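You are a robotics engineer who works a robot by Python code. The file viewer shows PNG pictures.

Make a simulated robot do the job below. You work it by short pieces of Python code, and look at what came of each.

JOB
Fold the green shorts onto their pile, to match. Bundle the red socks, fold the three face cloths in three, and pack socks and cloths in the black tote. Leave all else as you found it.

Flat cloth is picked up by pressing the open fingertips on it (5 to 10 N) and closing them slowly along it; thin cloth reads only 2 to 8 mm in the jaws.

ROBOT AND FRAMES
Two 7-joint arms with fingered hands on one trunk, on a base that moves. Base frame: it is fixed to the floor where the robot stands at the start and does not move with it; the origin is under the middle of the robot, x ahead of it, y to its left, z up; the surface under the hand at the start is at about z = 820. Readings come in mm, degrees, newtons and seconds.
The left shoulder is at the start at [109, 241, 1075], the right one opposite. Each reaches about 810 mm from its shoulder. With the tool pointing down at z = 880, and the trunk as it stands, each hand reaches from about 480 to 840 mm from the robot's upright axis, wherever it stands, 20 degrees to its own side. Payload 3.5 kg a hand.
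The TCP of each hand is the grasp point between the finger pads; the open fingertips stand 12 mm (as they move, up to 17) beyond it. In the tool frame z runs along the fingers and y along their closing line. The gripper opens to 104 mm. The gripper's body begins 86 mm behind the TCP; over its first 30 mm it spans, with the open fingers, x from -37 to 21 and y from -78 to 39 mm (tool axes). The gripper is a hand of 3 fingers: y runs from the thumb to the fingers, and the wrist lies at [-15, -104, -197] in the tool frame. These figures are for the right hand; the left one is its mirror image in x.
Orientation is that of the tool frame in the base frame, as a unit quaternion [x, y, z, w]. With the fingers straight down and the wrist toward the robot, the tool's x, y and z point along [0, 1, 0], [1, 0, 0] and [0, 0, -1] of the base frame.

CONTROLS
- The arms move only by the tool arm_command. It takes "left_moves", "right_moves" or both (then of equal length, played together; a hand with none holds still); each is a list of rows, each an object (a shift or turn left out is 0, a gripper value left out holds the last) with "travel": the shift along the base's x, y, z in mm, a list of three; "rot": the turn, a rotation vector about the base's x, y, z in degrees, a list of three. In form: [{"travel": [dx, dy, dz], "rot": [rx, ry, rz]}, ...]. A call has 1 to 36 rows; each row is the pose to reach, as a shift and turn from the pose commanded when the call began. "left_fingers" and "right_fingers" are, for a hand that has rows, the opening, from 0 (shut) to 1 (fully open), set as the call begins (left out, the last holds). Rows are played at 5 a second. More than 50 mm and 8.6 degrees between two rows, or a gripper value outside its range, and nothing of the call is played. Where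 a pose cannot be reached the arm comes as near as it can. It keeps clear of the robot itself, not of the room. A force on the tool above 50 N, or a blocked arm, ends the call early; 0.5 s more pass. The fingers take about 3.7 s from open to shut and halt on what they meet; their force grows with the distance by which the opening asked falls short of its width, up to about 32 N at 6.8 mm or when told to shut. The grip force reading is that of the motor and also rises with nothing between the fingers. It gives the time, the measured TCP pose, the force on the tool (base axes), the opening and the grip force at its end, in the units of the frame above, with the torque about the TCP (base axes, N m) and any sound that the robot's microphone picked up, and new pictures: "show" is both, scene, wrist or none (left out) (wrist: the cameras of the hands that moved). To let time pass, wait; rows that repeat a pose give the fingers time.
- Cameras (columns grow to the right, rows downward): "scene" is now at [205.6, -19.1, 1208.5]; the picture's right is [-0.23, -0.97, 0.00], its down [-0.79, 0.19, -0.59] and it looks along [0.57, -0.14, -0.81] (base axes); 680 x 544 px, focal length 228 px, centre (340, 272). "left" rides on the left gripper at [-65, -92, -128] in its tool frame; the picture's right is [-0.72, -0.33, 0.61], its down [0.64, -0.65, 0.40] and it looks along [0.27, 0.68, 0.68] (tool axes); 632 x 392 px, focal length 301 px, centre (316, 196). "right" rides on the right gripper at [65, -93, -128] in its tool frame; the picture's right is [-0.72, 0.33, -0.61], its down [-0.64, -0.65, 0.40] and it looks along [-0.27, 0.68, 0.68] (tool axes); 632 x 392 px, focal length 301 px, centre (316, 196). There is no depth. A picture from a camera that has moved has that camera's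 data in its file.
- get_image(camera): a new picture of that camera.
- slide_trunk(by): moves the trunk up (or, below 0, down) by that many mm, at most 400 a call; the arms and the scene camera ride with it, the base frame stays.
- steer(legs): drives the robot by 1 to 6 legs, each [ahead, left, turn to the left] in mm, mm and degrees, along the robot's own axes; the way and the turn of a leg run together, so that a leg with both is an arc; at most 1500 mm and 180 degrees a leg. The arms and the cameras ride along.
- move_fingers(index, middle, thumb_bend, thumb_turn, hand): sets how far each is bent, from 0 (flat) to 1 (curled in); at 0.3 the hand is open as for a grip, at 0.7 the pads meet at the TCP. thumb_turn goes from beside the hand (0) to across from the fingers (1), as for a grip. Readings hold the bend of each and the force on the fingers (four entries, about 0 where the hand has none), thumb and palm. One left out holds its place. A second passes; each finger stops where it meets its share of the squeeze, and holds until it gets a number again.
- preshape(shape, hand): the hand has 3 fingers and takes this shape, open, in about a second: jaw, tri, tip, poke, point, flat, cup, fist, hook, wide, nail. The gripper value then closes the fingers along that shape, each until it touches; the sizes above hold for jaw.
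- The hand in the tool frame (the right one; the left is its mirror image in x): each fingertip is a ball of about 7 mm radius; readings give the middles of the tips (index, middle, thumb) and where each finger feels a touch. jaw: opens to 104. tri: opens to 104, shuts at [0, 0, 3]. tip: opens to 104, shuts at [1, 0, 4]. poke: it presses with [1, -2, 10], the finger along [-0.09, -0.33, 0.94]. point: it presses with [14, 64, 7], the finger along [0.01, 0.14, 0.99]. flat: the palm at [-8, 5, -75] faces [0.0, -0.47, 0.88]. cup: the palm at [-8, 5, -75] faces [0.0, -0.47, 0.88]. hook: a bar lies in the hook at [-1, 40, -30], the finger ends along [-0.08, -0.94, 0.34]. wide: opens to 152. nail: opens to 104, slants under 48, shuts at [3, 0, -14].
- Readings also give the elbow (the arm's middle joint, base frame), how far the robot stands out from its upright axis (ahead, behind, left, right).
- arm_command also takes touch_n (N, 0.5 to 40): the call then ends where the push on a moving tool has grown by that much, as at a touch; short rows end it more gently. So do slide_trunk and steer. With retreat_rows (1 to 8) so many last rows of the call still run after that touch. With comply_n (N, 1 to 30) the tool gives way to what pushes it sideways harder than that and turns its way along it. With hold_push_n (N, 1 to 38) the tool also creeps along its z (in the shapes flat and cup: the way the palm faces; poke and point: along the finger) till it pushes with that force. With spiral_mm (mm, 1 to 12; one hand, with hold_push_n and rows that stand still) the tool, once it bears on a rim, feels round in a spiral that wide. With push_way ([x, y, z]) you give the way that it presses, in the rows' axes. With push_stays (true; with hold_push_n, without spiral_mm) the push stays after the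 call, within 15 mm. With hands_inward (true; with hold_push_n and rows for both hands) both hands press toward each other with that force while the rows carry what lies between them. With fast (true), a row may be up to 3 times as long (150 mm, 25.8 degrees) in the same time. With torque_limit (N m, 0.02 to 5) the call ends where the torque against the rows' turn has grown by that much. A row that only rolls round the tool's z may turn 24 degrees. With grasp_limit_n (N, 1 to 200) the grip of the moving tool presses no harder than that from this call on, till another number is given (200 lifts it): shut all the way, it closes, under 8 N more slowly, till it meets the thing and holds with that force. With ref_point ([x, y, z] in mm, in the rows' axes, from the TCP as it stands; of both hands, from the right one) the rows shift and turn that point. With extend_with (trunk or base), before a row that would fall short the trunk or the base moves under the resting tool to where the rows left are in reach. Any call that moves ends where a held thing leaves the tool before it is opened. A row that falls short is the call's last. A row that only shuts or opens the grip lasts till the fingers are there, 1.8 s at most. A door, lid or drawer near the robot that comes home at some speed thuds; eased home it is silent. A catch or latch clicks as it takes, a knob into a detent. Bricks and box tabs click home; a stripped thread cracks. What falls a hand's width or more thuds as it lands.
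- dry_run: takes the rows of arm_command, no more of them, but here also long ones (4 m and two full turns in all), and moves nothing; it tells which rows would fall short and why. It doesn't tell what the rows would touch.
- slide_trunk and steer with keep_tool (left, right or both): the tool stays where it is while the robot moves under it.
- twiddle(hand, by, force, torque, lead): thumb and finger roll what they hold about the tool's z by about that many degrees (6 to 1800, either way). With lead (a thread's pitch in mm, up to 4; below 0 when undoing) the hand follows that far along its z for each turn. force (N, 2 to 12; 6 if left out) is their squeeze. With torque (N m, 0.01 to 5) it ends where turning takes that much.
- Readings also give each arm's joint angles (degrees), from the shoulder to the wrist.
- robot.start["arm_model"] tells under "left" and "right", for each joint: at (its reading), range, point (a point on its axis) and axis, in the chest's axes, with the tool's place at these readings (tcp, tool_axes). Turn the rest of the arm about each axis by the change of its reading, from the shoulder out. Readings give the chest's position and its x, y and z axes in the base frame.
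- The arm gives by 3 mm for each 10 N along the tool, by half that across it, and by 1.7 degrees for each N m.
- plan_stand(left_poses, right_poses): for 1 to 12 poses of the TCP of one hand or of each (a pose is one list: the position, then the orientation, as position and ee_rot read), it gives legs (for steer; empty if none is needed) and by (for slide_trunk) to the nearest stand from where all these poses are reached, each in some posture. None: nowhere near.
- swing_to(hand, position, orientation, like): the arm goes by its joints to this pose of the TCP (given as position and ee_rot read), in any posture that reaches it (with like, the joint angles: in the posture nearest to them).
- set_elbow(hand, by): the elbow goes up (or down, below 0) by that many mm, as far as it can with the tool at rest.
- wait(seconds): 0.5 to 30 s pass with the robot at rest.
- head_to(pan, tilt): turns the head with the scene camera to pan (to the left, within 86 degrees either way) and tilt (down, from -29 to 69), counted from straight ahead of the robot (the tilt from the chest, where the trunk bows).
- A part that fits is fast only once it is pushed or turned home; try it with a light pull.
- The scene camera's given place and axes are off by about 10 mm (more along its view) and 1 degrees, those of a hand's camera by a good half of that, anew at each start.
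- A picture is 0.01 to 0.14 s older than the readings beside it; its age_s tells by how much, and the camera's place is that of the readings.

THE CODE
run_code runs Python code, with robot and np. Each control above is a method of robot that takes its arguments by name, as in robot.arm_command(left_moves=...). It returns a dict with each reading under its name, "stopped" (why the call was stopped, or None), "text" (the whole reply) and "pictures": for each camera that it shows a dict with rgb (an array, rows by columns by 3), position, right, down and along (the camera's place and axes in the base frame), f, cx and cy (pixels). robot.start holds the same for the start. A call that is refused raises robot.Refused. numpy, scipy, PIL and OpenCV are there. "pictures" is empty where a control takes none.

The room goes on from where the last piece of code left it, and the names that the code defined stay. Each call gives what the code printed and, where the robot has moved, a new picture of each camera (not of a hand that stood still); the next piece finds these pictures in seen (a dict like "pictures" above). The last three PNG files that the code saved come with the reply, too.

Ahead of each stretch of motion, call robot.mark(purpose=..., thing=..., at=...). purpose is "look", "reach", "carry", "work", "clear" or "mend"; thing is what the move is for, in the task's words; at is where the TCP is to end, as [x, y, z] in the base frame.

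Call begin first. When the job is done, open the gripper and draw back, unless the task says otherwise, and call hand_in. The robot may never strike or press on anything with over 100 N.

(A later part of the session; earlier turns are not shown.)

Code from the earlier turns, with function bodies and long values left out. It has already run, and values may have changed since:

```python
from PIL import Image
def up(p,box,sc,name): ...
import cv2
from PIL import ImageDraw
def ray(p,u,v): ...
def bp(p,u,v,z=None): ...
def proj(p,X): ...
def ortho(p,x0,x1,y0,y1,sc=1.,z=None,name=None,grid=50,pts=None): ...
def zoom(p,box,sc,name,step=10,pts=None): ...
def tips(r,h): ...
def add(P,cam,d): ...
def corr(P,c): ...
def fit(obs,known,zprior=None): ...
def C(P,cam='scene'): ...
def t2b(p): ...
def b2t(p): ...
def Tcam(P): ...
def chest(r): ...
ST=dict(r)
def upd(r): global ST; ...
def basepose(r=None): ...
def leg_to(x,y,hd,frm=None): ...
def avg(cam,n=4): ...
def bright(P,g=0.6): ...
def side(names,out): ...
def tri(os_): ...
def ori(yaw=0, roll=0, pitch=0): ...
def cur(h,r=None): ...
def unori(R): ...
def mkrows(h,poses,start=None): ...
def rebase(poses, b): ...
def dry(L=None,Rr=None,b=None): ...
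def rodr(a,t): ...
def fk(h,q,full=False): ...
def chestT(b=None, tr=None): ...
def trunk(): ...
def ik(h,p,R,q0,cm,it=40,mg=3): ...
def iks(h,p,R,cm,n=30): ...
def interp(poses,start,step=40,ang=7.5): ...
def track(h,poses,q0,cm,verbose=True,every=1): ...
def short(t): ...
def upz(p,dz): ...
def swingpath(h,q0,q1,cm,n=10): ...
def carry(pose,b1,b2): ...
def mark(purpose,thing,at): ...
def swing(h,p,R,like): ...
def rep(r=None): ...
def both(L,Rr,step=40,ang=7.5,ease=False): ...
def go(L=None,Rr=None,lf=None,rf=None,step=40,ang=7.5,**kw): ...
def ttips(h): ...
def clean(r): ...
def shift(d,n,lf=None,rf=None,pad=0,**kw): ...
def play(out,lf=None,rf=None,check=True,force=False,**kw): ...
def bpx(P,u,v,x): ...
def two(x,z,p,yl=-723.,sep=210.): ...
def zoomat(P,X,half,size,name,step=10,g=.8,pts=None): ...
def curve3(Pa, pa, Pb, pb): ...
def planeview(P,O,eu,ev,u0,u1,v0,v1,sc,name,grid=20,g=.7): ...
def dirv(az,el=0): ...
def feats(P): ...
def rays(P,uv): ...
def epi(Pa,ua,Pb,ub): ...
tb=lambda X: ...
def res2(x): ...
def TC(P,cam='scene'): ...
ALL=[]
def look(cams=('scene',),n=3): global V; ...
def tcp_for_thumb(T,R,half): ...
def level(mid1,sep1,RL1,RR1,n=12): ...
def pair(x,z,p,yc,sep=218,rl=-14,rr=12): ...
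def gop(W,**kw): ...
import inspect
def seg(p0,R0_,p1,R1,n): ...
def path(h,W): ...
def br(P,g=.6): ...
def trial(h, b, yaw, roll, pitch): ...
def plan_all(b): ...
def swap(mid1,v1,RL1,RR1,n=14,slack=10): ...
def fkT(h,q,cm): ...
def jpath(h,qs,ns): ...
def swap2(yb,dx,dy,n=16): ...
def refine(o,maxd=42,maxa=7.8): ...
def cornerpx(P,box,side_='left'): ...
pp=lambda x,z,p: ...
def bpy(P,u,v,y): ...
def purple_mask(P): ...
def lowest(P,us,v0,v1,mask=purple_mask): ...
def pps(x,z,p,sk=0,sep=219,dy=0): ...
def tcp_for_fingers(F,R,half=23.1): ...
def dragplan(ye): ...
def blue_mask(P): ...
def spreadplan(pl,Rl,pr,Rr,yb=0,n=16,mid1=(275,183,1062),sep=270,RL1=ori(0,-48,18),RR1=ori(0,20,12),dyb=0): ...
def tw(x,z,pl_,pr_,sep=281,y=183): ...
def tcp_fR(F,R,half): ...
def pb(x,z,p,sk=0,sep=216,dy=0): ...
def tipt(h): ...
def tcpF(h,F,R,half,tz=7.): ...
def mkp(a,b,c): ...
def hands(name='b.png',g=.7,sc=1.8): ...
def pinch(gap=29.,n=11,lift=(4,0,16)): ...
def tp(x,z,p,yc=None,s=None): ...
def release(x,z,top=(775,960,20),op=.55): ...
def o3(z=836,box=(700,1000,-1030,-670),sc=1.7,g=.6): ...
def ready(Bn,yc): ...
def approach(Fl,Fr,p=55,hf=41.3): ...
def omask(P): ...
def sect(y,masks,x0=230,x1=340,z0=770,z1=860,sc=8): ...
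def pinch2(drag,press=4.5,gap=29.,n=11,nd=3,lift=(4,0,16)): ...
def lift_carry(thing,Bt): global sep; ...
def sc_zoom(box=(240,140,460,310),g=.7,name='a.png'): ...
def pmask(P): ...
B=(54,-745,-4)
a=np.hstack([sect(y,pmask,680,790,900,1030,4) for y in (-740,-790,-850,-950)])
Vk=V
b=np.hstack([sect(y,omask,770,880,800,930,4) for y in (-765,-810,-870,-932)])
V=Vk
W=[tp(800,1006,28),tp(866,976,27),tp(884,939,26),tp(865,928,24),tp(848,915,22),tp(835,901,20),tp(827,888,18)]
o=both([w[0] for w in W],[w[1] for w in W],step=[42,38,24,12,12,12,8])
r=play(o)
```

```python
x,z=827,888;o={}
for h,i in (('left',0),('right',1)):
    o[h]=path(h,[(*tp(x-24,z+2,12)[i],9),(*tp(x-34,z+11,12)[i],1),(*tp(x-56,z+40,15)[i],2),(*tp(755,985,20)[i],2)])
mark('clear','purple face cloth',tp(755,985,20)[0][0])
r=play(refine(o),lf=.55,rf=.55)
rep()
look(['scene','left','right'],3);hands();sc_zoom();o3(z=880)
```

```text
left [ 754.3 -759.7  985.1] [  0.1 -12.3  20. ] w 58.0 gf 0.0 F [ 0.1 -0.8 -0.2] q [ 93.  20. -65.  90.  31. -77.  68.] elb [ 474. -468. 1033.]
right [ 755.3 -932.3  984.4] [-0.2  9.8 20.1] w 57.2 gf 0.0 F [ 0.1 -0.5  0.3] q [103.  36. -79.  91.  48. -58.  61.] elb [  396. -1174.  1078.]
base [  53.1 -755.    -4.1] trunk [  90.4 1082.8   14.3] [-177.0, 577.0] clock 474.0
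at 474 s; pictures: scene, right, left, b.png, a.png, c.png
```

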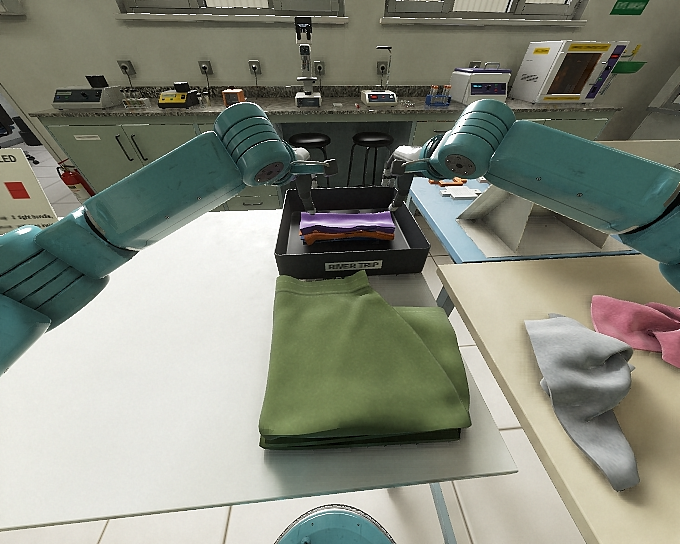

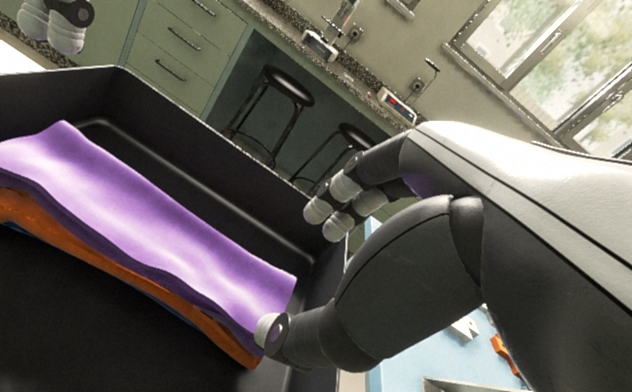

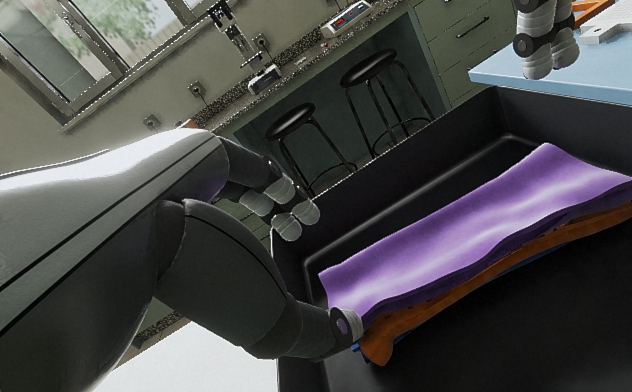

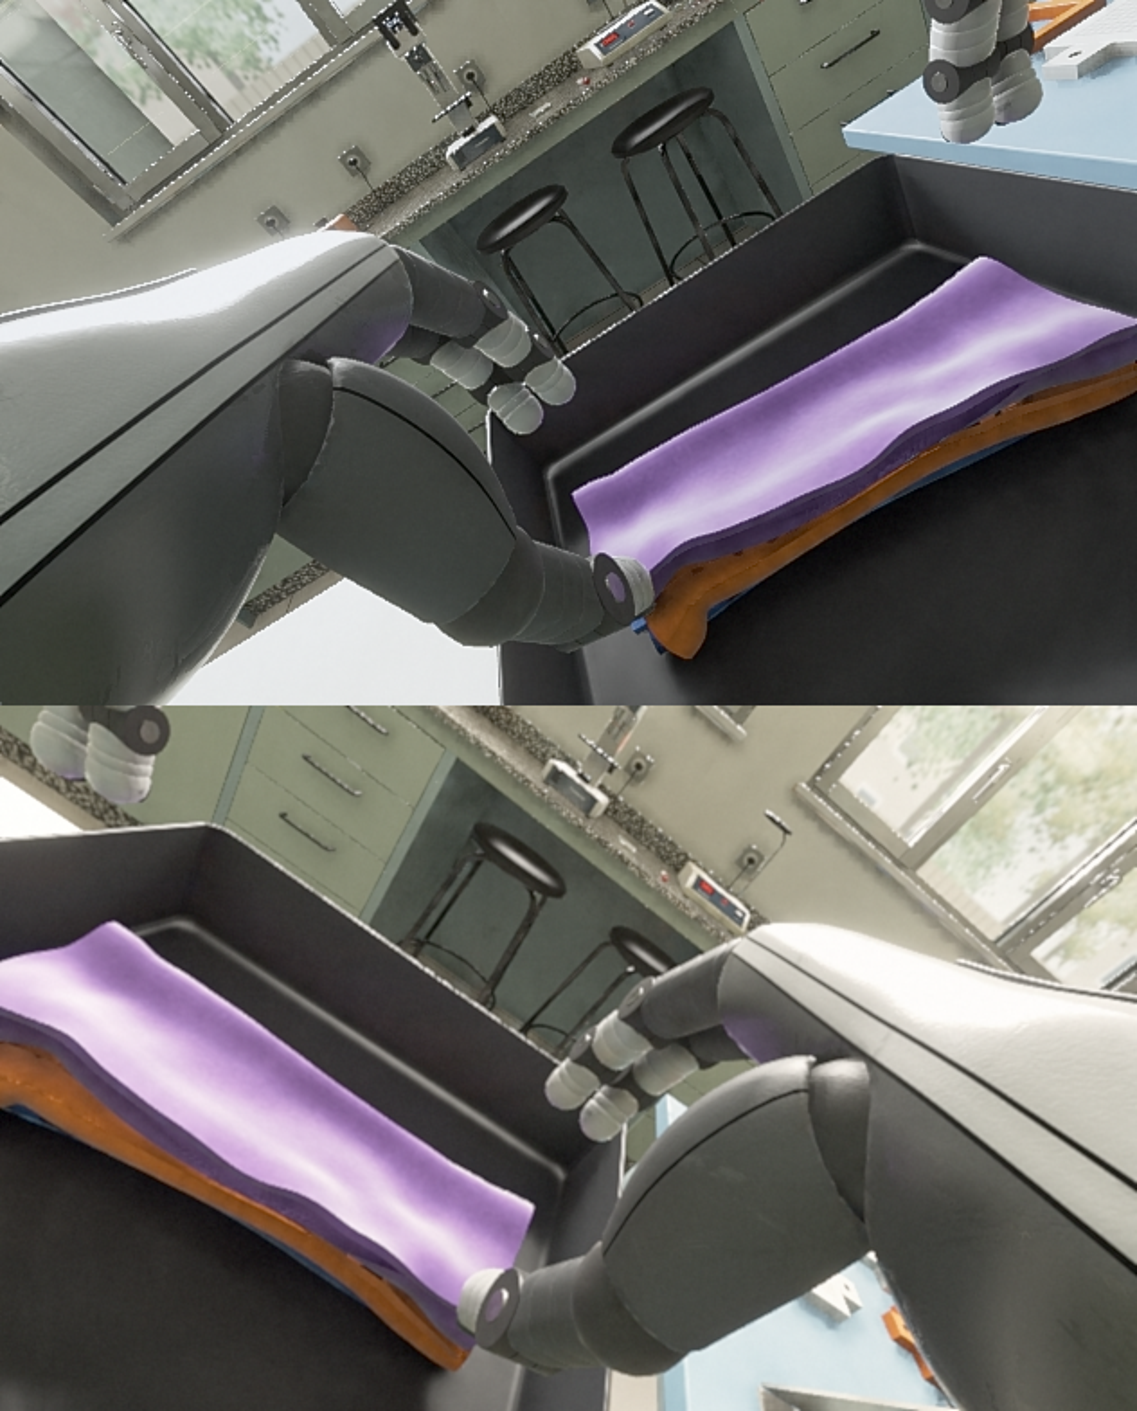

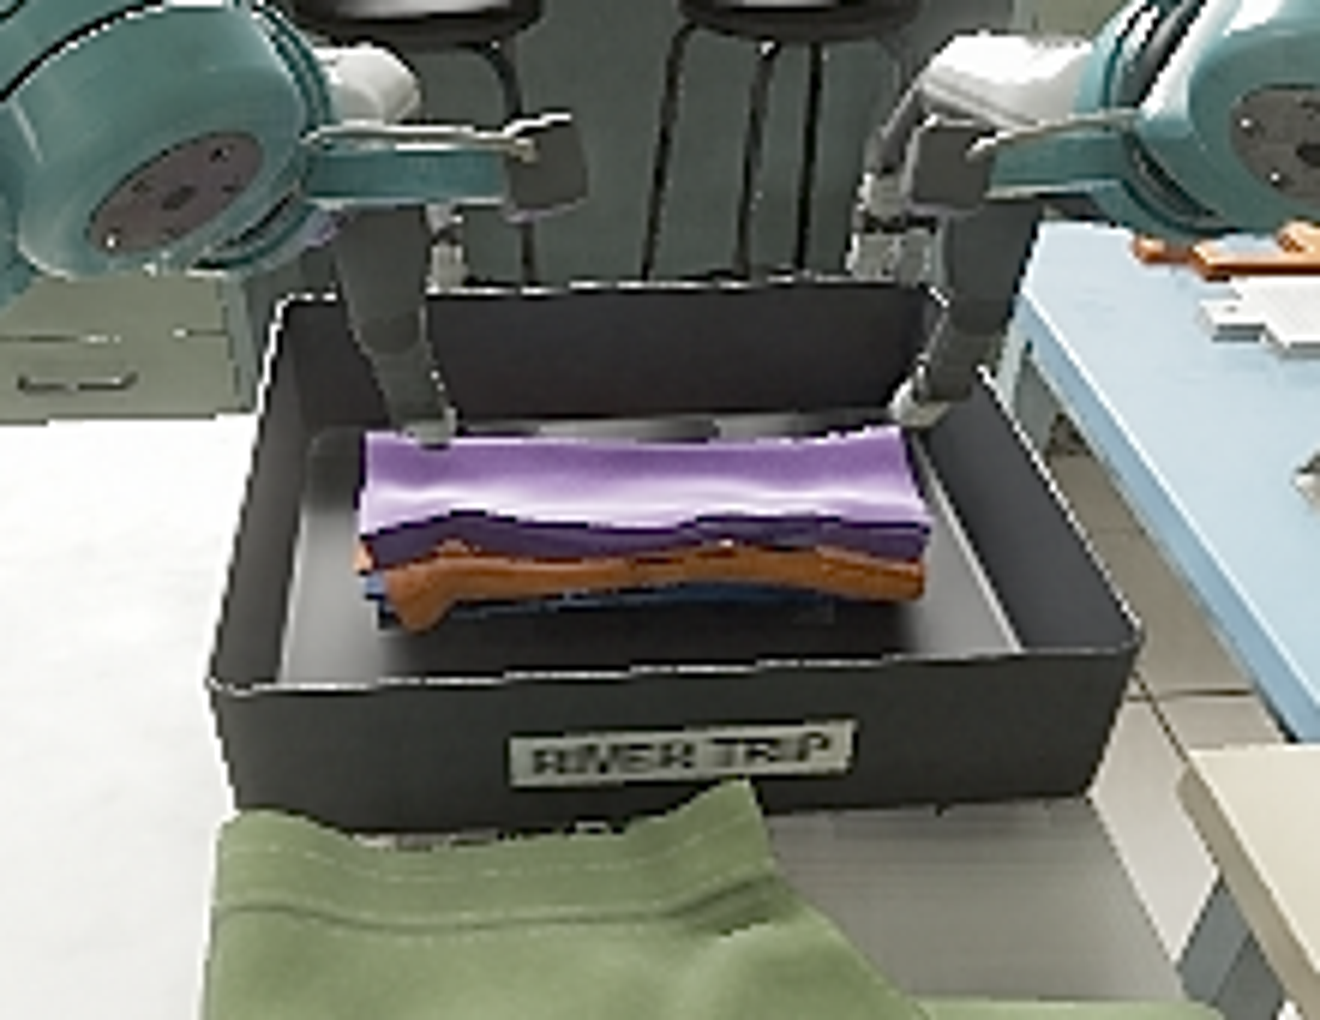

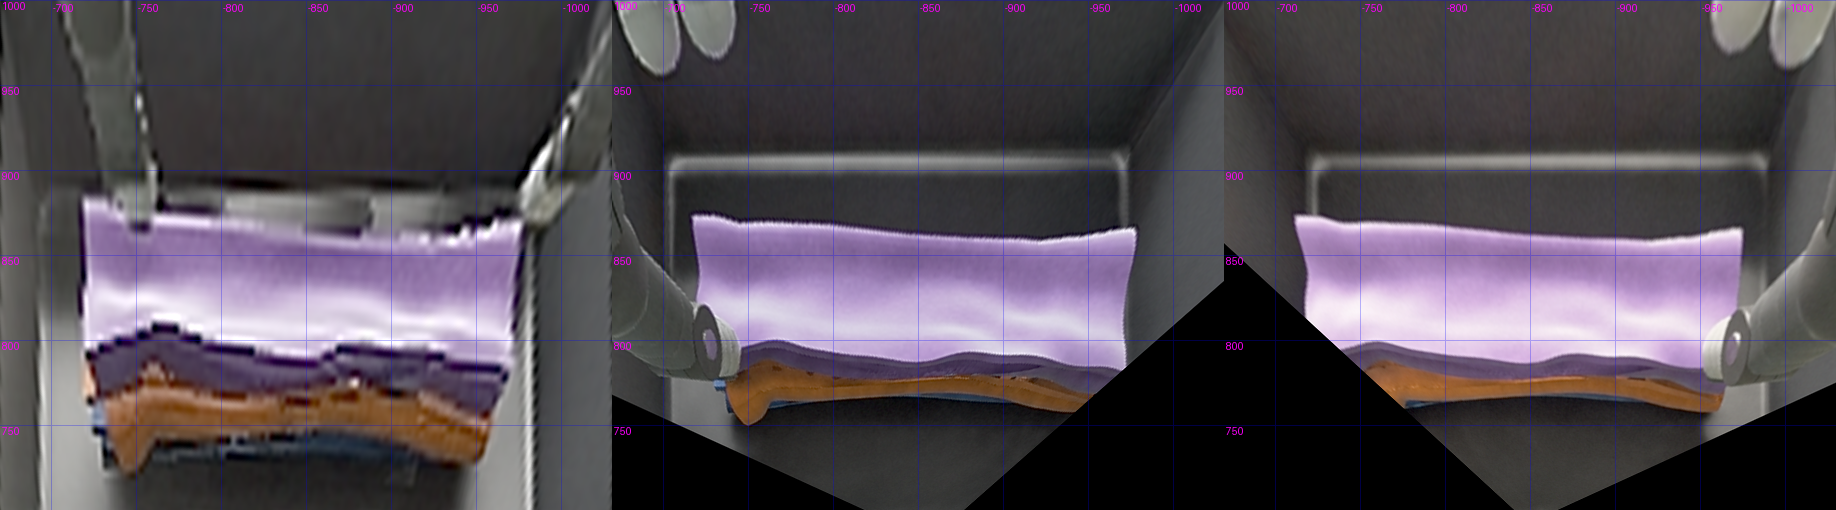

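```python
C=np.array([645,110,848.])
def rmask(P):
    a=P['rgb'].astype(float);return (a[...,0]>1.45*a[...,1]+4)&(a[...,0]>1.4*a[...,2]+4)&(a[...,1]<1.45*a[...,2]+6)
cand=[]
for i,(t,v) in enumerate(ALL):
    for c,P in v.items():
        uv,d=proj(P,C)
        H,Wd=P['rgb'].shape[:2]
        if d>50 and 10<uv[0]<Wd-10 and 10<uv[1]<H-10:
            r_=int(40*P['f']/d)+1;u,vv=int(uv[0]),int(uv[1])
            m=rmask(P)[max(0,vv-r_):vv+r_,max(0,u-r_):u+r_].mean()
            if m>.35: cand.append((i,round(t),c,round(float(d)),np.round(P['position']).astype(int).tolist(),round(m,2)))
for c in cand: print(c)
```

```text
(0, 189, 'scene', 609, [58, 436, 1215], np.float64(0.57))
(3, 198, 'scene', 696, [69, 409, 1239], np.float64(0.58))
(4, 198, 'scene', 696, [69, 409, 1239], np.float64(0.58))
(5, 202, 'scene', 694, [70, 409, 1237], np.float64(0.91))
(8, 212, 'scene', 695, [69, 409, 1239], np.float64(0.9))
(9, 218, 'scene', 704, [10, -502, 1211], np.float64(0.78))
(12, 227, 'scene', 703, [10, -502, 1210], np.float64(0.8))
(13, 227, 'scene', 703, [10, -502, 1210], np.float64(0.8))
(14, 229, 'scene', 703, [10, -502, 1210], np.float64(0.79))
(15, 235, 'scene', 681, [52, 408, 1211], np.float64(0.56))
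(16, 235, 'scene', 681, [52, 408, 1211], np.float64(0.56))
(17, 237, 'scene', 616, [143, 275, 1211], np.float64(0.93))
(17, 237, 'right', 348, [380, 112, 1108], np.float64(0.55))
(18, 240, 'scene', 616, [143, 275, 1210], np.float64(0.93))
(18, 240, 'right', 349, [380, 112, 1109], np.float64(0.56))
(19, 241, 'scene', 616, [143, 275, 1211], np.float64(0.93))
(21, 247, 'scene', 616, [142, 275, 1211], np.float64(0.93))
(22, 247, 'scene', 616, [142, 275, 1211], np.float64(0.93))
(23, 253, 'scene', 616, [143, 275, 1211], np.float64(0.94))
(24, 261, 'scene', 617, [142, 275, 1211], np.float64(0.92))
(25, 265, 'scene', 615, [143, 275, 1210], np.float64(0.73))
(26, 265, 'scene', 615, [143, 275, 1210], np.float64(0.69))
(27, 265, 'scene', 615, [143, 275, 1210], np.float64(0.67))
(28, 274, 'scene', 615, [143, 275, 1210], np.float64(0.68))
(29, 280, 'scene', 616, [142, 275, 1211], np.float64(0.58))
(30, 286, 'scene', 713, [5, -173, 1211], np.float64(0.74))
(30, 286, 'left', 516, [221, -84, 1167], np.float64(0.78))
(31, 290, 'right', 479, [187, -227, 1125], np.float64(0.85))
(32, 290, 'right', 479, [187, -227, 1125], np.float64(0.85))
(33, 291, 'scene', 713, [5, -173, 1211], np.float64(0.55))
(33, 291, 'right', 512, [145, -228, 1121], np.float64(0.89))
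(34, 294, 'right', 474, [197, -228, 1124], np.float64(0.82))
(35, 300, 'right', 478, [185, -226, 1124], np.float64(0.92))
(37, 305, 'scene', 713, [5, -173, 1212], np.float64(0.8))
(37, 305, 'right', 458, [139, -228, 896], np.float64(0.67))
(38, 308, 'scene', 713, [5, -173, 1211], np.float64(0.79))
(38, 308, 'left', 481, [239, -21, 1078], np.float64(0.43))
(38, 308, 'right', 482, [247, -335, 1108], np.float64(0.7))
(39, 312, 'scene', 627, [208, 401, 1211], np.float64(0.94))
(39, 312, 'left', 302, [485, 437, 1078], np.float64(1.0))
(40, 315, 'scene', 627, [209, 402, 1212], np.float64(0.94))
(46, 325, 'scene', 627, [209, 402, 1211], np.float64(0.94))
(47, 327, 'scene', 627, [209, 402, 1211], np.float64(0.94))
(48, 329, 'scene', 627, [208, 401, 1211], np.float64(0.94))
(49, 331, 'scene', 627, [208, 401, 1211], np.float64(0.94))
(50, 333, 'scene', 628, [208, 402, 1212], np.float64(0.94))
(52, 336, 'scene', 627, [209, 402, 1211], np.float64(0.93))
(53, 343, 'scene', 711, [10, 149, 1211], np.float64(0.8))
(55, 354, 'right', 309, [303, -26, 1052], np.float64(0.78))
(56, 362, 'left', 634, [155, 372, 1169], np.float64(0.74))
(56, 362, 'right', 579, [172, 62, 1185], np.float64(0.82))
(57, 362, 'left', 634, [155, 372, 1169], np.float64(0.74))
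(57, 362, 'right', 579, [172, 62, 1185], np.float64(0.82))
(58, 367, 'scene', 711, [9, 149, 1211], np.float64(0.86))
(58, 367, 'left', 493, [267, 368, 1075], np.float64(0.92))
(59, 369, 'scene', 711, [9, 149, 1211], np.float64(0.86))
(59, 369, 'left', 408, [326, 369, 999], np.float64(0.9))
(59, 369, 'right', 309, [362, 59, 1019], np.float64(0.83))
(60, 375, 'scene', 710, [10, 149, 1210], np.float64(0.86))
(60, 375, 'right', 496, [183, 322, 927], np.float64(0.68))
(61, 377, 'right', 500, [167, 323, 888], np.float64(0.62))
(62, 380, 'right', 492, [182, 318, 913], np.float64(0.67))
(64, 390, 'scene', 711, [9, 149, 1211], np.float64(0.86))
(64, 390, 'left', 527, [178, 239, 1134], np.float64(0.91))
(64, 390, 'right', 535, [185, 77, 1131], np.float64(0.8))
(65, 393, 'scene', 710, [10, 149, 1211], np.float64(0.87))
(65, 393, 'left', 415, [253, 239, 1035], np.float64(0.85))
(65, 393, 'right', 428, [255, 77, 1035], np.float64(0.75))
(66, 396, 'scene', 711, [9, 149, 1211], np.float64(0.86))
(66, 396, 'left', 494, [137, 235, 896], np.float64(0.65))
(66, 396, 'right', 508, [137, 74, 900], np.float64(0.66))
(67, 398, 'scene', 711, [9, 149, 1211], np.float64(0.86))
(67, 398, 'left', 473, [153, 268, 971], np.float64(0.75))
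(67, 398, 'right', 488, [161, 53, 974], np.float64(0.7))
(68, 398, 'scene', 711, [9, 149, 1211], np.float64(0.86))
(68, 398, 'left', 473, [153, 268, 971], np.float64(0.75))
(68, 398, 'right', 488, [161, 53, 974], np.float64(0.7))
(69, 403, 'scene', 711, [9, 149, 1211], np.float64(0.86))
(69, 403, 'left', 527, [102, 214, 848], np.float64(0.44))
(69, 403, 'right', 529, [111, 121, 848], np.float64(0.47))
(70, 406, 'scene', 711, [9, 149, 1211], np.float64(0.86))
(70, 406, 'left', 505, [125, 213, 884], np.float64(0.65))
(70, 406, 'right', 506, [135, 121, 884], np.float64(0.64))
(75, 427, 'scene', 707, [1, -499, 1210], np.float64(0.79))
(75, 427, 'left', 551, [182, -441, 1031], np.float64(0.46))
(76, 430, 'scene', 707, [1, -498, 1210], np.float64(0.78))
(77, 433, 'scene', 708, [0, -498, 1211], np.float64(0.79))
(77, 433, 'left', 580, [121, -443, 853], np.float64(0.54))
(82, 451, 'right', 438, [184, -201, 1030], np.float64(0.72))
(83, 454, 'scene', 717, [-2, -168, 1210], np.float64(0.79))
(84, 456, 'scene', 717, [-2, -168, 1210], np.float64(0.79))
(85, 459, 'scene', 717, [-2, -168, 1209], np.float64(0.79))
(85, 459, 'right', 453, [133, -200, 875], np.float64(0.68))
(86, 462, 'scene', 717, [-2, -168, 1210], np.float64(0.72))
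(86, 462, 'left', 447, [302, -169, 1086], np.float64(0.58))
at 474 s; pictures: none, as the robot has not moved
```

```python
def crop(P,X,half,size=520,g=.6):
    uv,d=proj(P,X);r_=half*P['f']/d
    # upright crop
    up,_=proj(P,np.array(X)+[0,0,10]);a=np.arctan2(up[0]-uv[0],-(up[1]-uv[1]))
    s=size/(2*r_);M=cv2.getRotationMatrix2D((float(uv[0]),float(uv[1])),np.degrees(a),s);M[:,2]+=[size/2-uv[0],size/2-uv[1]]
    return cv2.warpAffine(bright(P,g)['rgb'].astype(np.uint8),M,(size,size),flags=cv2.INTER_CUBIC),M
sel=[(39,'left'),(17,'right'),(59,'right'),(55,'right'),(82,'right'),(85,'right'),(38,'right'),(75,'left'),(59,'left')]
T=[]
for i,c in sel:
    im,M=crop(ALL[i][1][c],C,110);I=Image.fromarray(im);ImageDraw.Draw(I).text((4,4),f"{i} {c} {np.round(ALL[i][1][c]['position'])}",fill=(255,0,255));T.append(np.array(I))
Image.fromarray(np.vstack([np.hstack(T[k:k+3]) for k in (0,3,6)])).save('c.png')
```

```text
at 474 s; pictures: c.png
```

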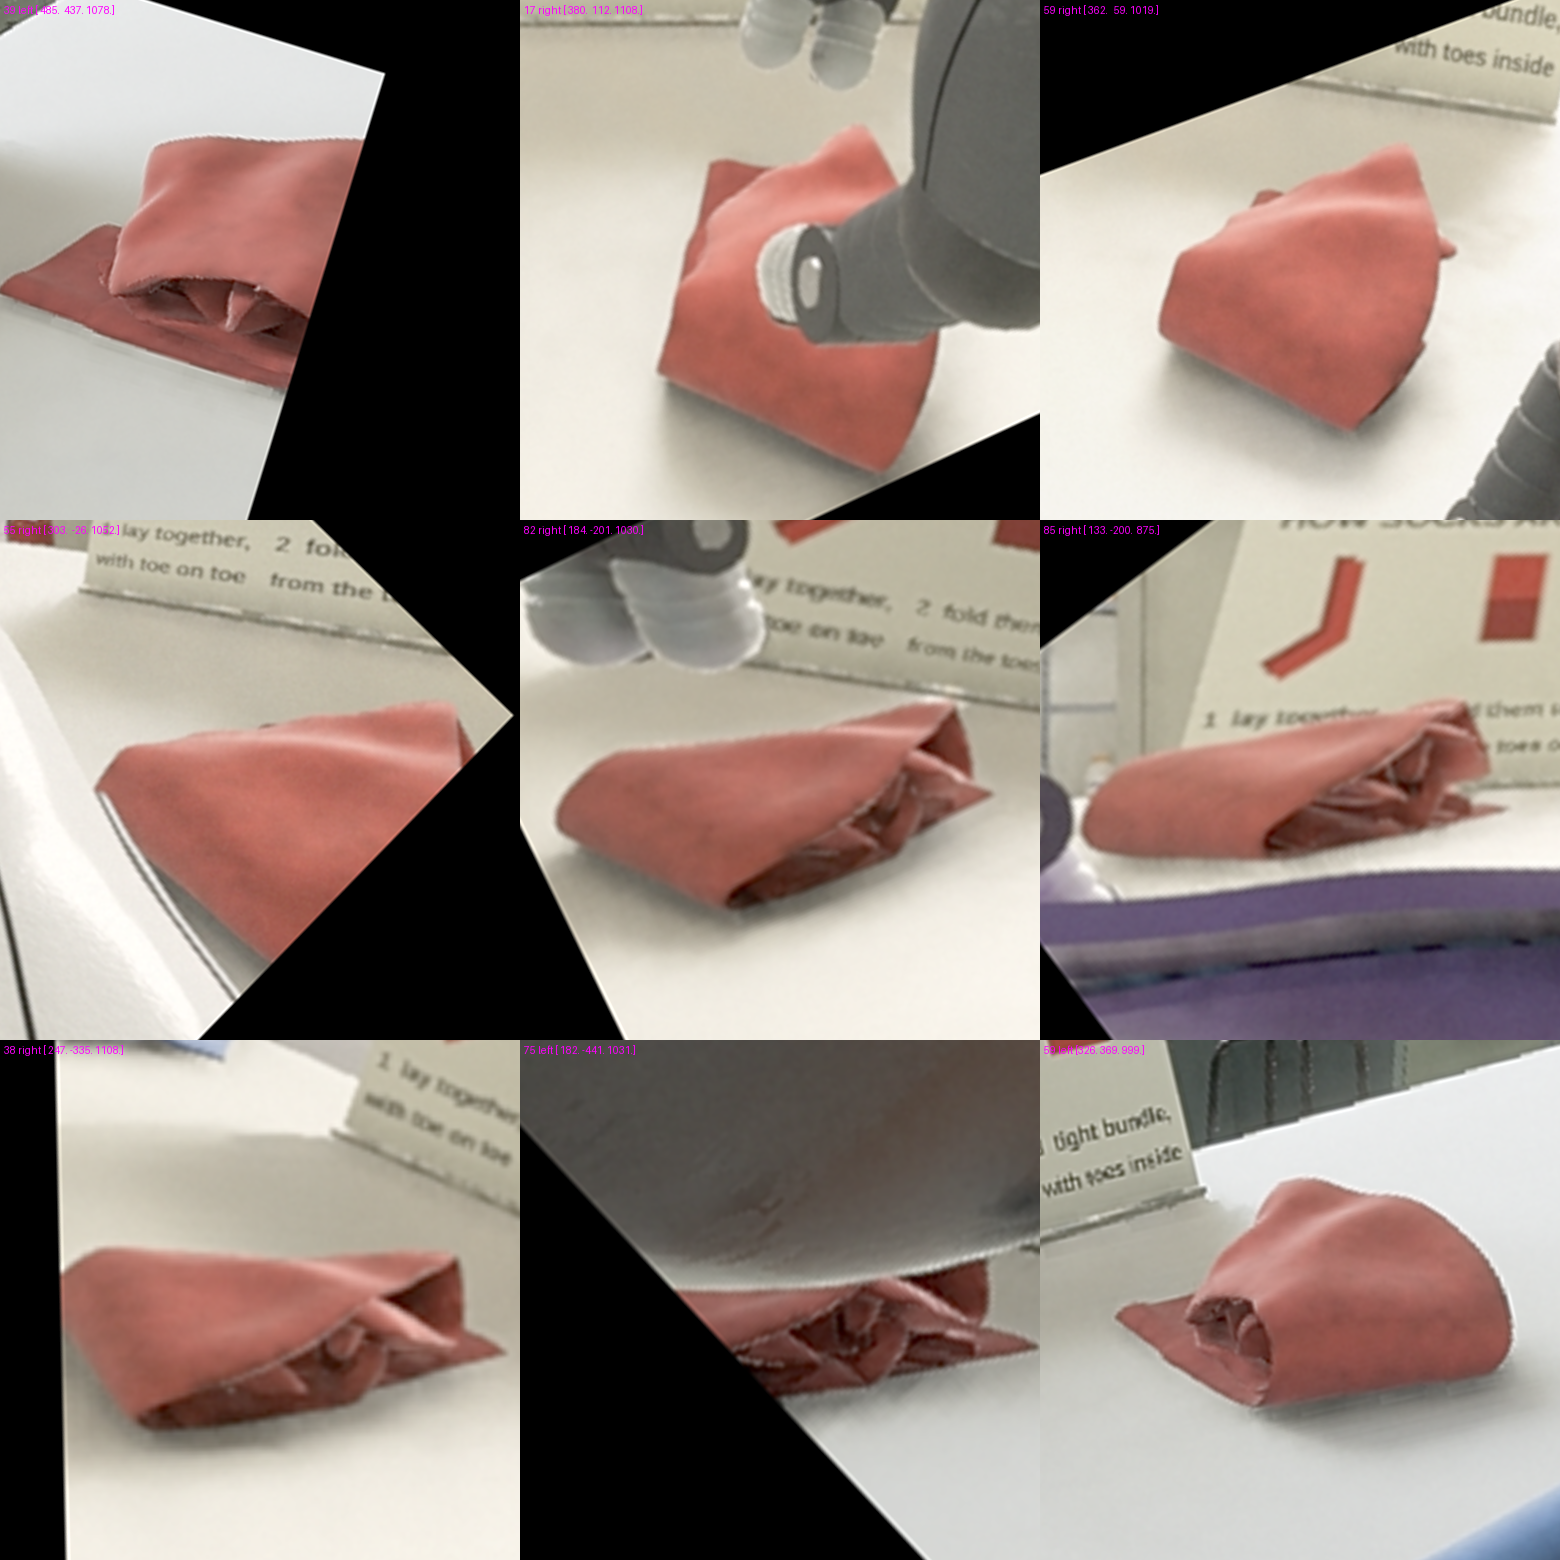

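```python
views=[(59,'right'),(59,'left'),(82,'right'),(38,'right'),(31,'right'),(58,'left'),(65,'left'),(65,'right'),(68,'left'),(68,'right'),(46,'scene'),(23,'scene'),(83,'scene'),(75,'scene'),(70,'left'),(70,'right'),(39,'left')]
def rmask2(P):
    a=P['rgb'].astype(float);m=((a[...,0]>1.3*a[...,1]+3)&(a[...,0]>1.3*a[...,2]+3)).astype(np.uint8)
    m=cv2.morphologyEx(m,cv2.MORPH_CLOSE,np.ones((5,5),np.uint8));return cv2.dilate(m,np.ones((2,2),np.uint8))
xs=np.arange(540,770,2.);ys=np.arange(20,190,2.);zs=np.arange(823,900,2.)
G=np.stack(np.meshgrid(xs,ys,zs,indexing='ij'),-1);miss=np.zeros(G.shape[:3],int)
for i,c in views:
    P=ALL[i][1][c];uv,d=proj(P,G);m=rmask2(P);H,Wd=m.shape
    u=uv[...,0].astype(int);v=uv[...,1].astype(int);ins=(u>=0)&(u<Wd)&(v>=0)&(v<H)
    miss+=ins&(m[np.clip(v,0,H-1),np.clip(u,0,Wd-1)]==0)
occ=miss<=1
Hh=np.where(occ.any(2),(occ*zs).max(2),0)
np.set_printoptions(linewidth=200)
print('     ',' '.join('%3d'%y for y in ys[::-1][::4]))
for k in range(len(xs)-1,-1,-4): print('%4d '%xs[k],' '.join('%3d'%(h-821) if h else '  .' for h in Hh[k,::-1][::4]))
```

```text
188 180 172 164 156 148 140 132 124 116 108 100  92  84  76  68  60  52  44  36  28  20
 768    .   .   .   .   .   .   .   .   .   .   .   .   .   .   .   .   .   .   .   .   .   .
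 760    .   .   .   .   .   .   .   .   .   .   .   .   .   .   .   .   .   .   .   .   .   .
 752    .   .   .   .   .   .   .   .   .   .   .   .   .   .   .   .   .   .   .   .   .   .
 744    .   .   .   .   .   .   .   2   .   .   .   .   .   .   .   .   .   .   .   .   .   .
 736    .   .   .   .   .   .   8   8   4   4   4   4   2   2   2   .   .   .   .   .   .   .
 728    .   .   .   .   .   .  12  10  10  10   8  10  10  10   6   6   .   .   .   .   .   .
 720    .   .   .   .   .   6  14  14  12  14  16  18  18  24  12  10   .   .   .   .   .   .
 712    .   .   .   .   .   8  16  16  16  20  24  26  26  32  42  18  14   .   .   .   .   .
 704    .   .   .   .   .  10  16  20  22  24  28  34  34  46  50  40  20   .   .   .   .   .
 696    .   .   .   .   .  14  20  24  26  32  36  38  46  52  56  56  38  18   .   .   .   .
 688    .   .   .   .   .  14  22  26  30  36  42  44  48  54  58  58  50  26   .   .   .   .
 680    .   .   .   .   .  16  24  30  34  38  42  46  50  56  58  60  52  36   .   .   .   .
 672    .   .   .   .  10  18  28  32  34  38  44  48  52  56  60  60  54  44   .   .   .   .
 664    .   .   .   .  16  22  30  34  36  40  44  48  52  56  58  58  54  46  34   .   .   .
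 656    .   .   .   .  20  24  32  36  38  42  46  48  52  56  60  58  54  48  38   .   .   .
 648    .   .   .   .  22  28  34  38  40  44  46  48  52  56  60  58  54  48  40   .   .   .
 640    .   .   .   .  22  30  36  38  42  44  48  50  52  56  60  58  56  50   .   .   .   .
 632    .   .   .   .  20  34  38  40  44  46  48  52  54  56  60  58  56  52   .   .   .   .
 624    .   .   .   .  20  36  40  42  44  46  50  52  56  58  60  58  56  48   .   .   .   .
 616    .   .   .   .  20  38  40  44  46  48  52  54  56  60  60  58  56  46   .   .   .   .
 608    .   .   .   .  18  34  42  44  46  50  52  54  58  58  60  56  52  42   .   .   .   .
 600    .   .   .   .   .  30  38  44  48  50  52  56  58  60  58  56  50  36   .   .   .   .
 592    .   .   .   .   .   .  36  42  46  52  54  58  58  60  56  56  42   .   .   .   .   .
 584    .   .   .   .   .   .   .  42  46  50  56  58  60  58  56  50  30   .   .   .   .   .
 576    .   .   .   .   .   .   .   .  46  50  52  58  58  56  54  36   .   .   .   .   .   .
 568    .   .   .   .   .   .   .   .  42  48  54  56  58  56  44   .   .   .   .   .   .   .
 560    .   .   .   .   .   .   .   .   .  46  52  58  56  50   .   .   .   .   .   .   .   .
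 552    .   .   .   .   .   .   .   .   .   .  52  50  56   .   .   .   .   .   .   .   .   .
 544    .   .   .   .   .   .   .   .   .   .   .   .   .   .   .   .   .   .   .   .   .   .
at 474 s; pictures: none, as the robot has not moved
```

```python
def un(i,c,u,v):
    P=ALL[i][1][c];_,M=crop(P,C,110);q=cv2.invertAffineTransform(M)@[u,v,1];return (P,(q[0],q[1]))
pts={'cuffL':[(39,'left',0,290),(59,'left',76,276),(17,'right',192,162)],
'cuffR':[(39,'left',108,226),(82,'right',473,273),(38,'right',506,312),(59,'right',416,253)],
'frontL':[(39,'left',110,292),(59,'left',148,275)],
'frontRtop':[(39,'left',152,147),(82,'right',438,183),(38,'right',456,216),(59,'right',368,147)],
'frontRlow':[(82,'right',452,260),(38,'right',462,302),(85,'right',450,256)],
'heelR':[(59,'right',315,430),(17,'right',362,472),(82,'right',208,383),(38,'right',138,378)],
'heelL':[(59,'right',120,330),(17,'right',140,372),(59,'left',228,362)],
'heelLtop':[(59,'right',137,254),(59,'left',214,258),(17,'right',160,288)]}
for k,v in pts.items():
    X,e=tri([un(*a) for a in v]);print(k,np.round(X),np.round(e,1))
```

```text
cuffL [737. 147. 828.] [0.7 1.3 1.1]
cuffR [726.  59. 824.] [ 9.4  5.3  3.3 14.5]
frontL [684. 141. 840.] [0.7 0.5]
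frontRtop [704.  73. 876.] [1.7 0.2 0.8 1.2]
frontRlow [691.  58. 843.] [0.8 1.  0.2]
heelR [568.  75. 829.] [0.5 1.  0.3 0.9]
heelL [604. 158. 832.] [1.6 1.5 0.5]
heelLtop [617. 151. 863.] [3.6 4.  2.6]
at 474 s; pictures: none, as the robot has not moved
```

```python
B4=(-10,-135,0);B5=(45,-735,-13)
q=ST['left_joint angles']
pre=((640,112,965),ori(0,0,4));gr=((646,112,820),ori(0,0,0))
cpre=carry(pre,B4,basepose())
q,w=track('left',seg(*cur('left'),*cpre,6),q,chestT(),every=3)
q,w=track('left',seg(*pre,*gr,4),q,chestT(B4),every=2)
over=((727,-810,985),ori(-90,4,0));cov=carry(over,B5,B4);print(cov[0],unori(cov[1]))
q,w=track('left',seg(*gr,(646,112,900),gr[1],2)+seg((646,112,900),gr[1],*cov,10),q,chestT(B4),every=2)
q,w=track('left',seg(*over,(727,-810,838),over[1],4),q,chestT(B5),every=2)
rp=carry(((B4[0]+555,B4[1]-170,965),ori(0,10,33)),B4,basepose());print(rp[0])
q2,w=track('right',seg(*cur('right'),*rp,6),ST['right_joint angles'],chestT(),every=3)
print(carry(rp,basepose(),B5)[0], ik('right',*carry(rp,basepose(),B5),q2,chestT(B5))[3][3])
```

```text
l 0 [ 748.5 -725.6  981.8] [ -0.9 -10.1  17.4] [ 93.2  24.3 -63.8  92.5  35.2 -78.3  64.7] err 0 0 elb [ 468.4 -442.8 1035.2]
l 3 [ 730.9 -623.5  971.7] [-3.1 -3.9  9.4] [ 93.4  37.3 -61.3  96.7  47.8 -81.8  52.9] err 0 0 elb [ 443.4 -378.7 1043.3]
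l 5 [ 719.2 -555.4  965. ] [-4.1 -0.   4. ] [ 93.7  44.8 -60.3  96.3  55.  -83.6  43.8] err 0 0 elb [ 422.7 -345.  1049.3]
l 0 [641.5 112.  928.8] [0. 0. 3.] [ 90.   45.3 -61.7  96.4  53.  -80.5  44.8] err 0 0 elb [ 326.1  302.2 1034.3]
l 2 [644.5 112.  856.2] [0. 0. 1.] [ 83.2  44.8 -64.5  93.9  49.  -73.6  45.8] err 0 0 elb [ 321.   299.6 1005.9]
l 3 [646. 112. 820.] [ 0.  0. -0.] [ 80.1  43.9 -65.9  91.4  47.1 -70.   45.9] err 0 0 elb [319.5 295.7 992.1]
[671.4 -54.7 985. ] [-77.   4.  -0.]
l 0 [646. 112. 860.] [ 0.  0. -0.] [ 84.1  44.1 -64.4  92.6  50.3 -74.5  44.7] err 0 0 elb [ 324.3  296.8 1008.6]
l 2 [648.5  95.3 908.5] [-7.7  0.4  0.2] [ 89.4  42.5 -62.7  91.1  56.9 -76.8  35.8] err 0 0 elb [ 334.9  290.3 1029. ]
l 4 [653.6  62.  925.5] [-23.1   1.1   0.6] [ 91.7  38.8 -62.   86.4  64.9 -73.9  19.3] err 0 0 elb [ 347.6  274.9 1036.5]
l 6 [658.7  28.7 942.5] [-38.5   2.    0.7] [ 94.3  33.7 -61.1  79.   73.5 -73.3   1.5] err 0 0 elb [ 363.2  251.8 1045.6]
l 8 [663.8  -4.7 959.5] [-53.9   2.9   0.6] [ 97.4  26.7 -60.   68.5  81.7 -75.5 -17.4] err 0 0 elb [ 380.1  218.8 1058.3]
l 10 [668.9 -38.  976.5] [-69.3   3.6   0.2] [101.6  17.4 -58.8  53.2  88.5 -80.3 -37.5] err 0 0 elb [ 395.3  172.4 1078.6]
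l 11 [671.4 -54.7 985. ] [-77.   4.  -0.] [104.6  11.3 -58.3  42.   91.2 -83.6 -48.7] err 0 0 elb [ 400.3  140.8 1094.6]
l 0 [ 727.  -810.   948.2] [-90.   4.  -0.] [100.2  13.  -58.9  45.9  90.3 -80.4 -48.6] err 0 0 elb [ 508.  -550.1 1071. ]
l 2 [ 727.  -810.   874.8] [-90.   4.  -0.] [ 92.4  14.3 -60.2  48.5  88.7 -74.1 -50.9] err 0 0 elb [ 504.8 -542.5 1030.1]
l 3 [ 727. -810.  838.] [-90.   4.  -0.] [ 88.9  14.  -60.7  47.6  88.  -71.  -53.3] err 0 0 elb [ 501.3 -543.5 1012.3]
[ 594.4 -964.5  965. ]
r 0 [ 728.5 -937.6  981.2] [-0.8  9.8 22.3] [101.8  40.5 -78.9 100.6  42.6 -60.6  67.2] err 0 0 elb [  380.6 -1194.5  1072.5]
r 3 [ 648.1 -953.8  971.5] [-2.8  9.8 28.7] [ 96.9  52.8 -78.9 125.7  28.2 -68.2  81.1] err 0 0 elb [  333.7 -1239.8  1056.8]
r 5 [ 594.4 -964.5  965. ] [-4.1 10.  33. ] [ 92.9  59.8 -79.7 139.9  18.3 -73.9  87.9] err 0 0 elb [  301.8 -1261.1  1048.1]
[  547.5 -1025.5   965. ] [  212.1 -1273.1  1048. ]
at 474 s; pictures: none, as the robot has not moved
```

```python
rp=carry(((B4[0]+560,B4[1]-130,970),ori(0,10,31)),B4,basepose())
pre=((615,112,985),ori(0,0,6));cpre=carry(pre,B4,basepose())
o=both([cpre],[rp],step=42)
mark('reach','red socks',(638,112,825))
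r=play(o,lf=1.0);rep()
assert not r['stopped'] and b2t(ST['right_elbow'])[2]>975
r=upd(robot.steer(legs=[leg_to(*B4)]));print(clean(r));rep()
look(['scene','left','right'],3);hands()
o3(z=826,box=(520,800,0,220),sc=2.5,g=.7)
```

```text
left [ 694.7 -553.9  985. ] [-4.  -0.1  5.9] w 97.2 gf 0.0 F [-0.3 -1.2 -0.5] q [ 94.  48. -59. 104.  56. -86.  47.] elb [ 413. -331. 1054.]
right [ 601.5 -925.2  970. ] [-3.8 10.  31.1] w 57.2 gf 0.0 F [ 0.3 -0.7  0.2] q [ 96.  50. -80. 137.  22. -80.  89.] elb [  343. -1232.  1052.]
base [  53.1 -755.1   -4.1] trunk [  90.6 1082.3   14.3] [-177.0, 577.0] clock 475.7
[]
left [609.9 117.7 985.2] [ 0.7 -0.1  5.9] w 97.2 gf 0.1 F [-0.9  0.1 -0.2] q [ 94.  48. -59. 104.  56. -87.  47.] elb [ 311.  317. 1055.]
right [ 547.6 -258.9  970.2] [ 0.9  9.9 30.9] w 57.2 gf 0.1 F [-0.2 -0.6  0.6] q [ 96.  50. -80. 137.  22. -80.  89.] elb [ 315. -586. 1052.]
base [ -15.5 -131.     0.7] trunk [  92.8 1082.3   14.3] [-176.0, 578.0] clock 479.5
Traceback (most recent call last):
  File "code221", line 9, in <module>
    look(['scene','left','right'],3);hands()
    ~~~~^^^^^^^^^^^^^^^^^^^^^^^^^^^^
  File "code72", line 7, in look
    V={c:TC(avg(c,n),c) for c in cams};ALL.append((ST['clock'],V));return V
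         ~~^^^^^^^^^^^^
  File "code72", line 3, in TC
    def TC(P,cam='scene'): return corr(Tcam(C(P,cam)),CAL2[cam])
                                            ~^^^^^^^
TypeError: 'numpy.ndarray' object is not callable
at 480 s; pictures: scene, right, left
```

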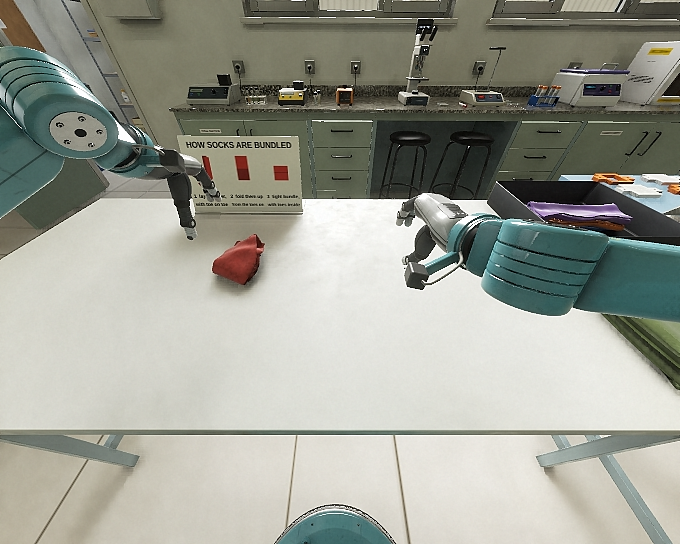

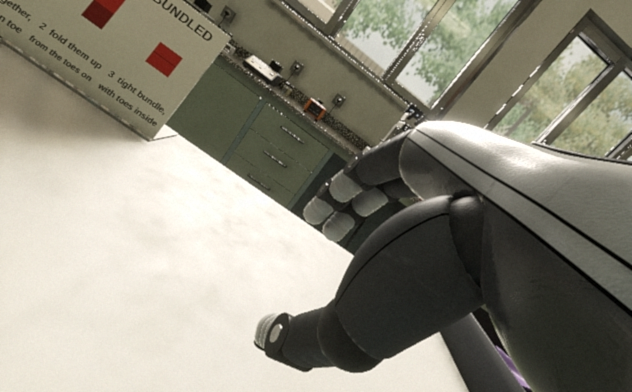

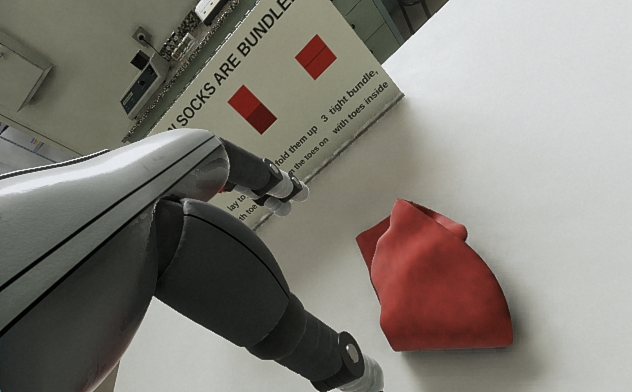

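```python
import linecache,ast,gc,types
SC=np.array([645,110,848.])
found=[]
for k in range(1,230):
    src=''.join(linecache.getlines('code%d'%k))
    if 'def C(' in src:
        for n in ast.parse(src).body:
            if isinstance(n,ast.FunctionDef) and n.name=='C': found.append((k,ast.get_source_segment(src,n)))
for f in found: print(f[0],f[1])
exec(found[-1][1])
look(['scene','left','right'],3)
print(V['scene']['position'],V['left']['position'])
hands()
o3(z=826,box=(520,800,0,220),sc=2.5,g=.7)
```

```text
7 def C(P,cam='scene'): return corr(P,CAL[cam])
[ 213.3 -143.3 1209.1] [ 505.8   48.9 1106.2]
at 483 s; pictures: b.png, c.png
```

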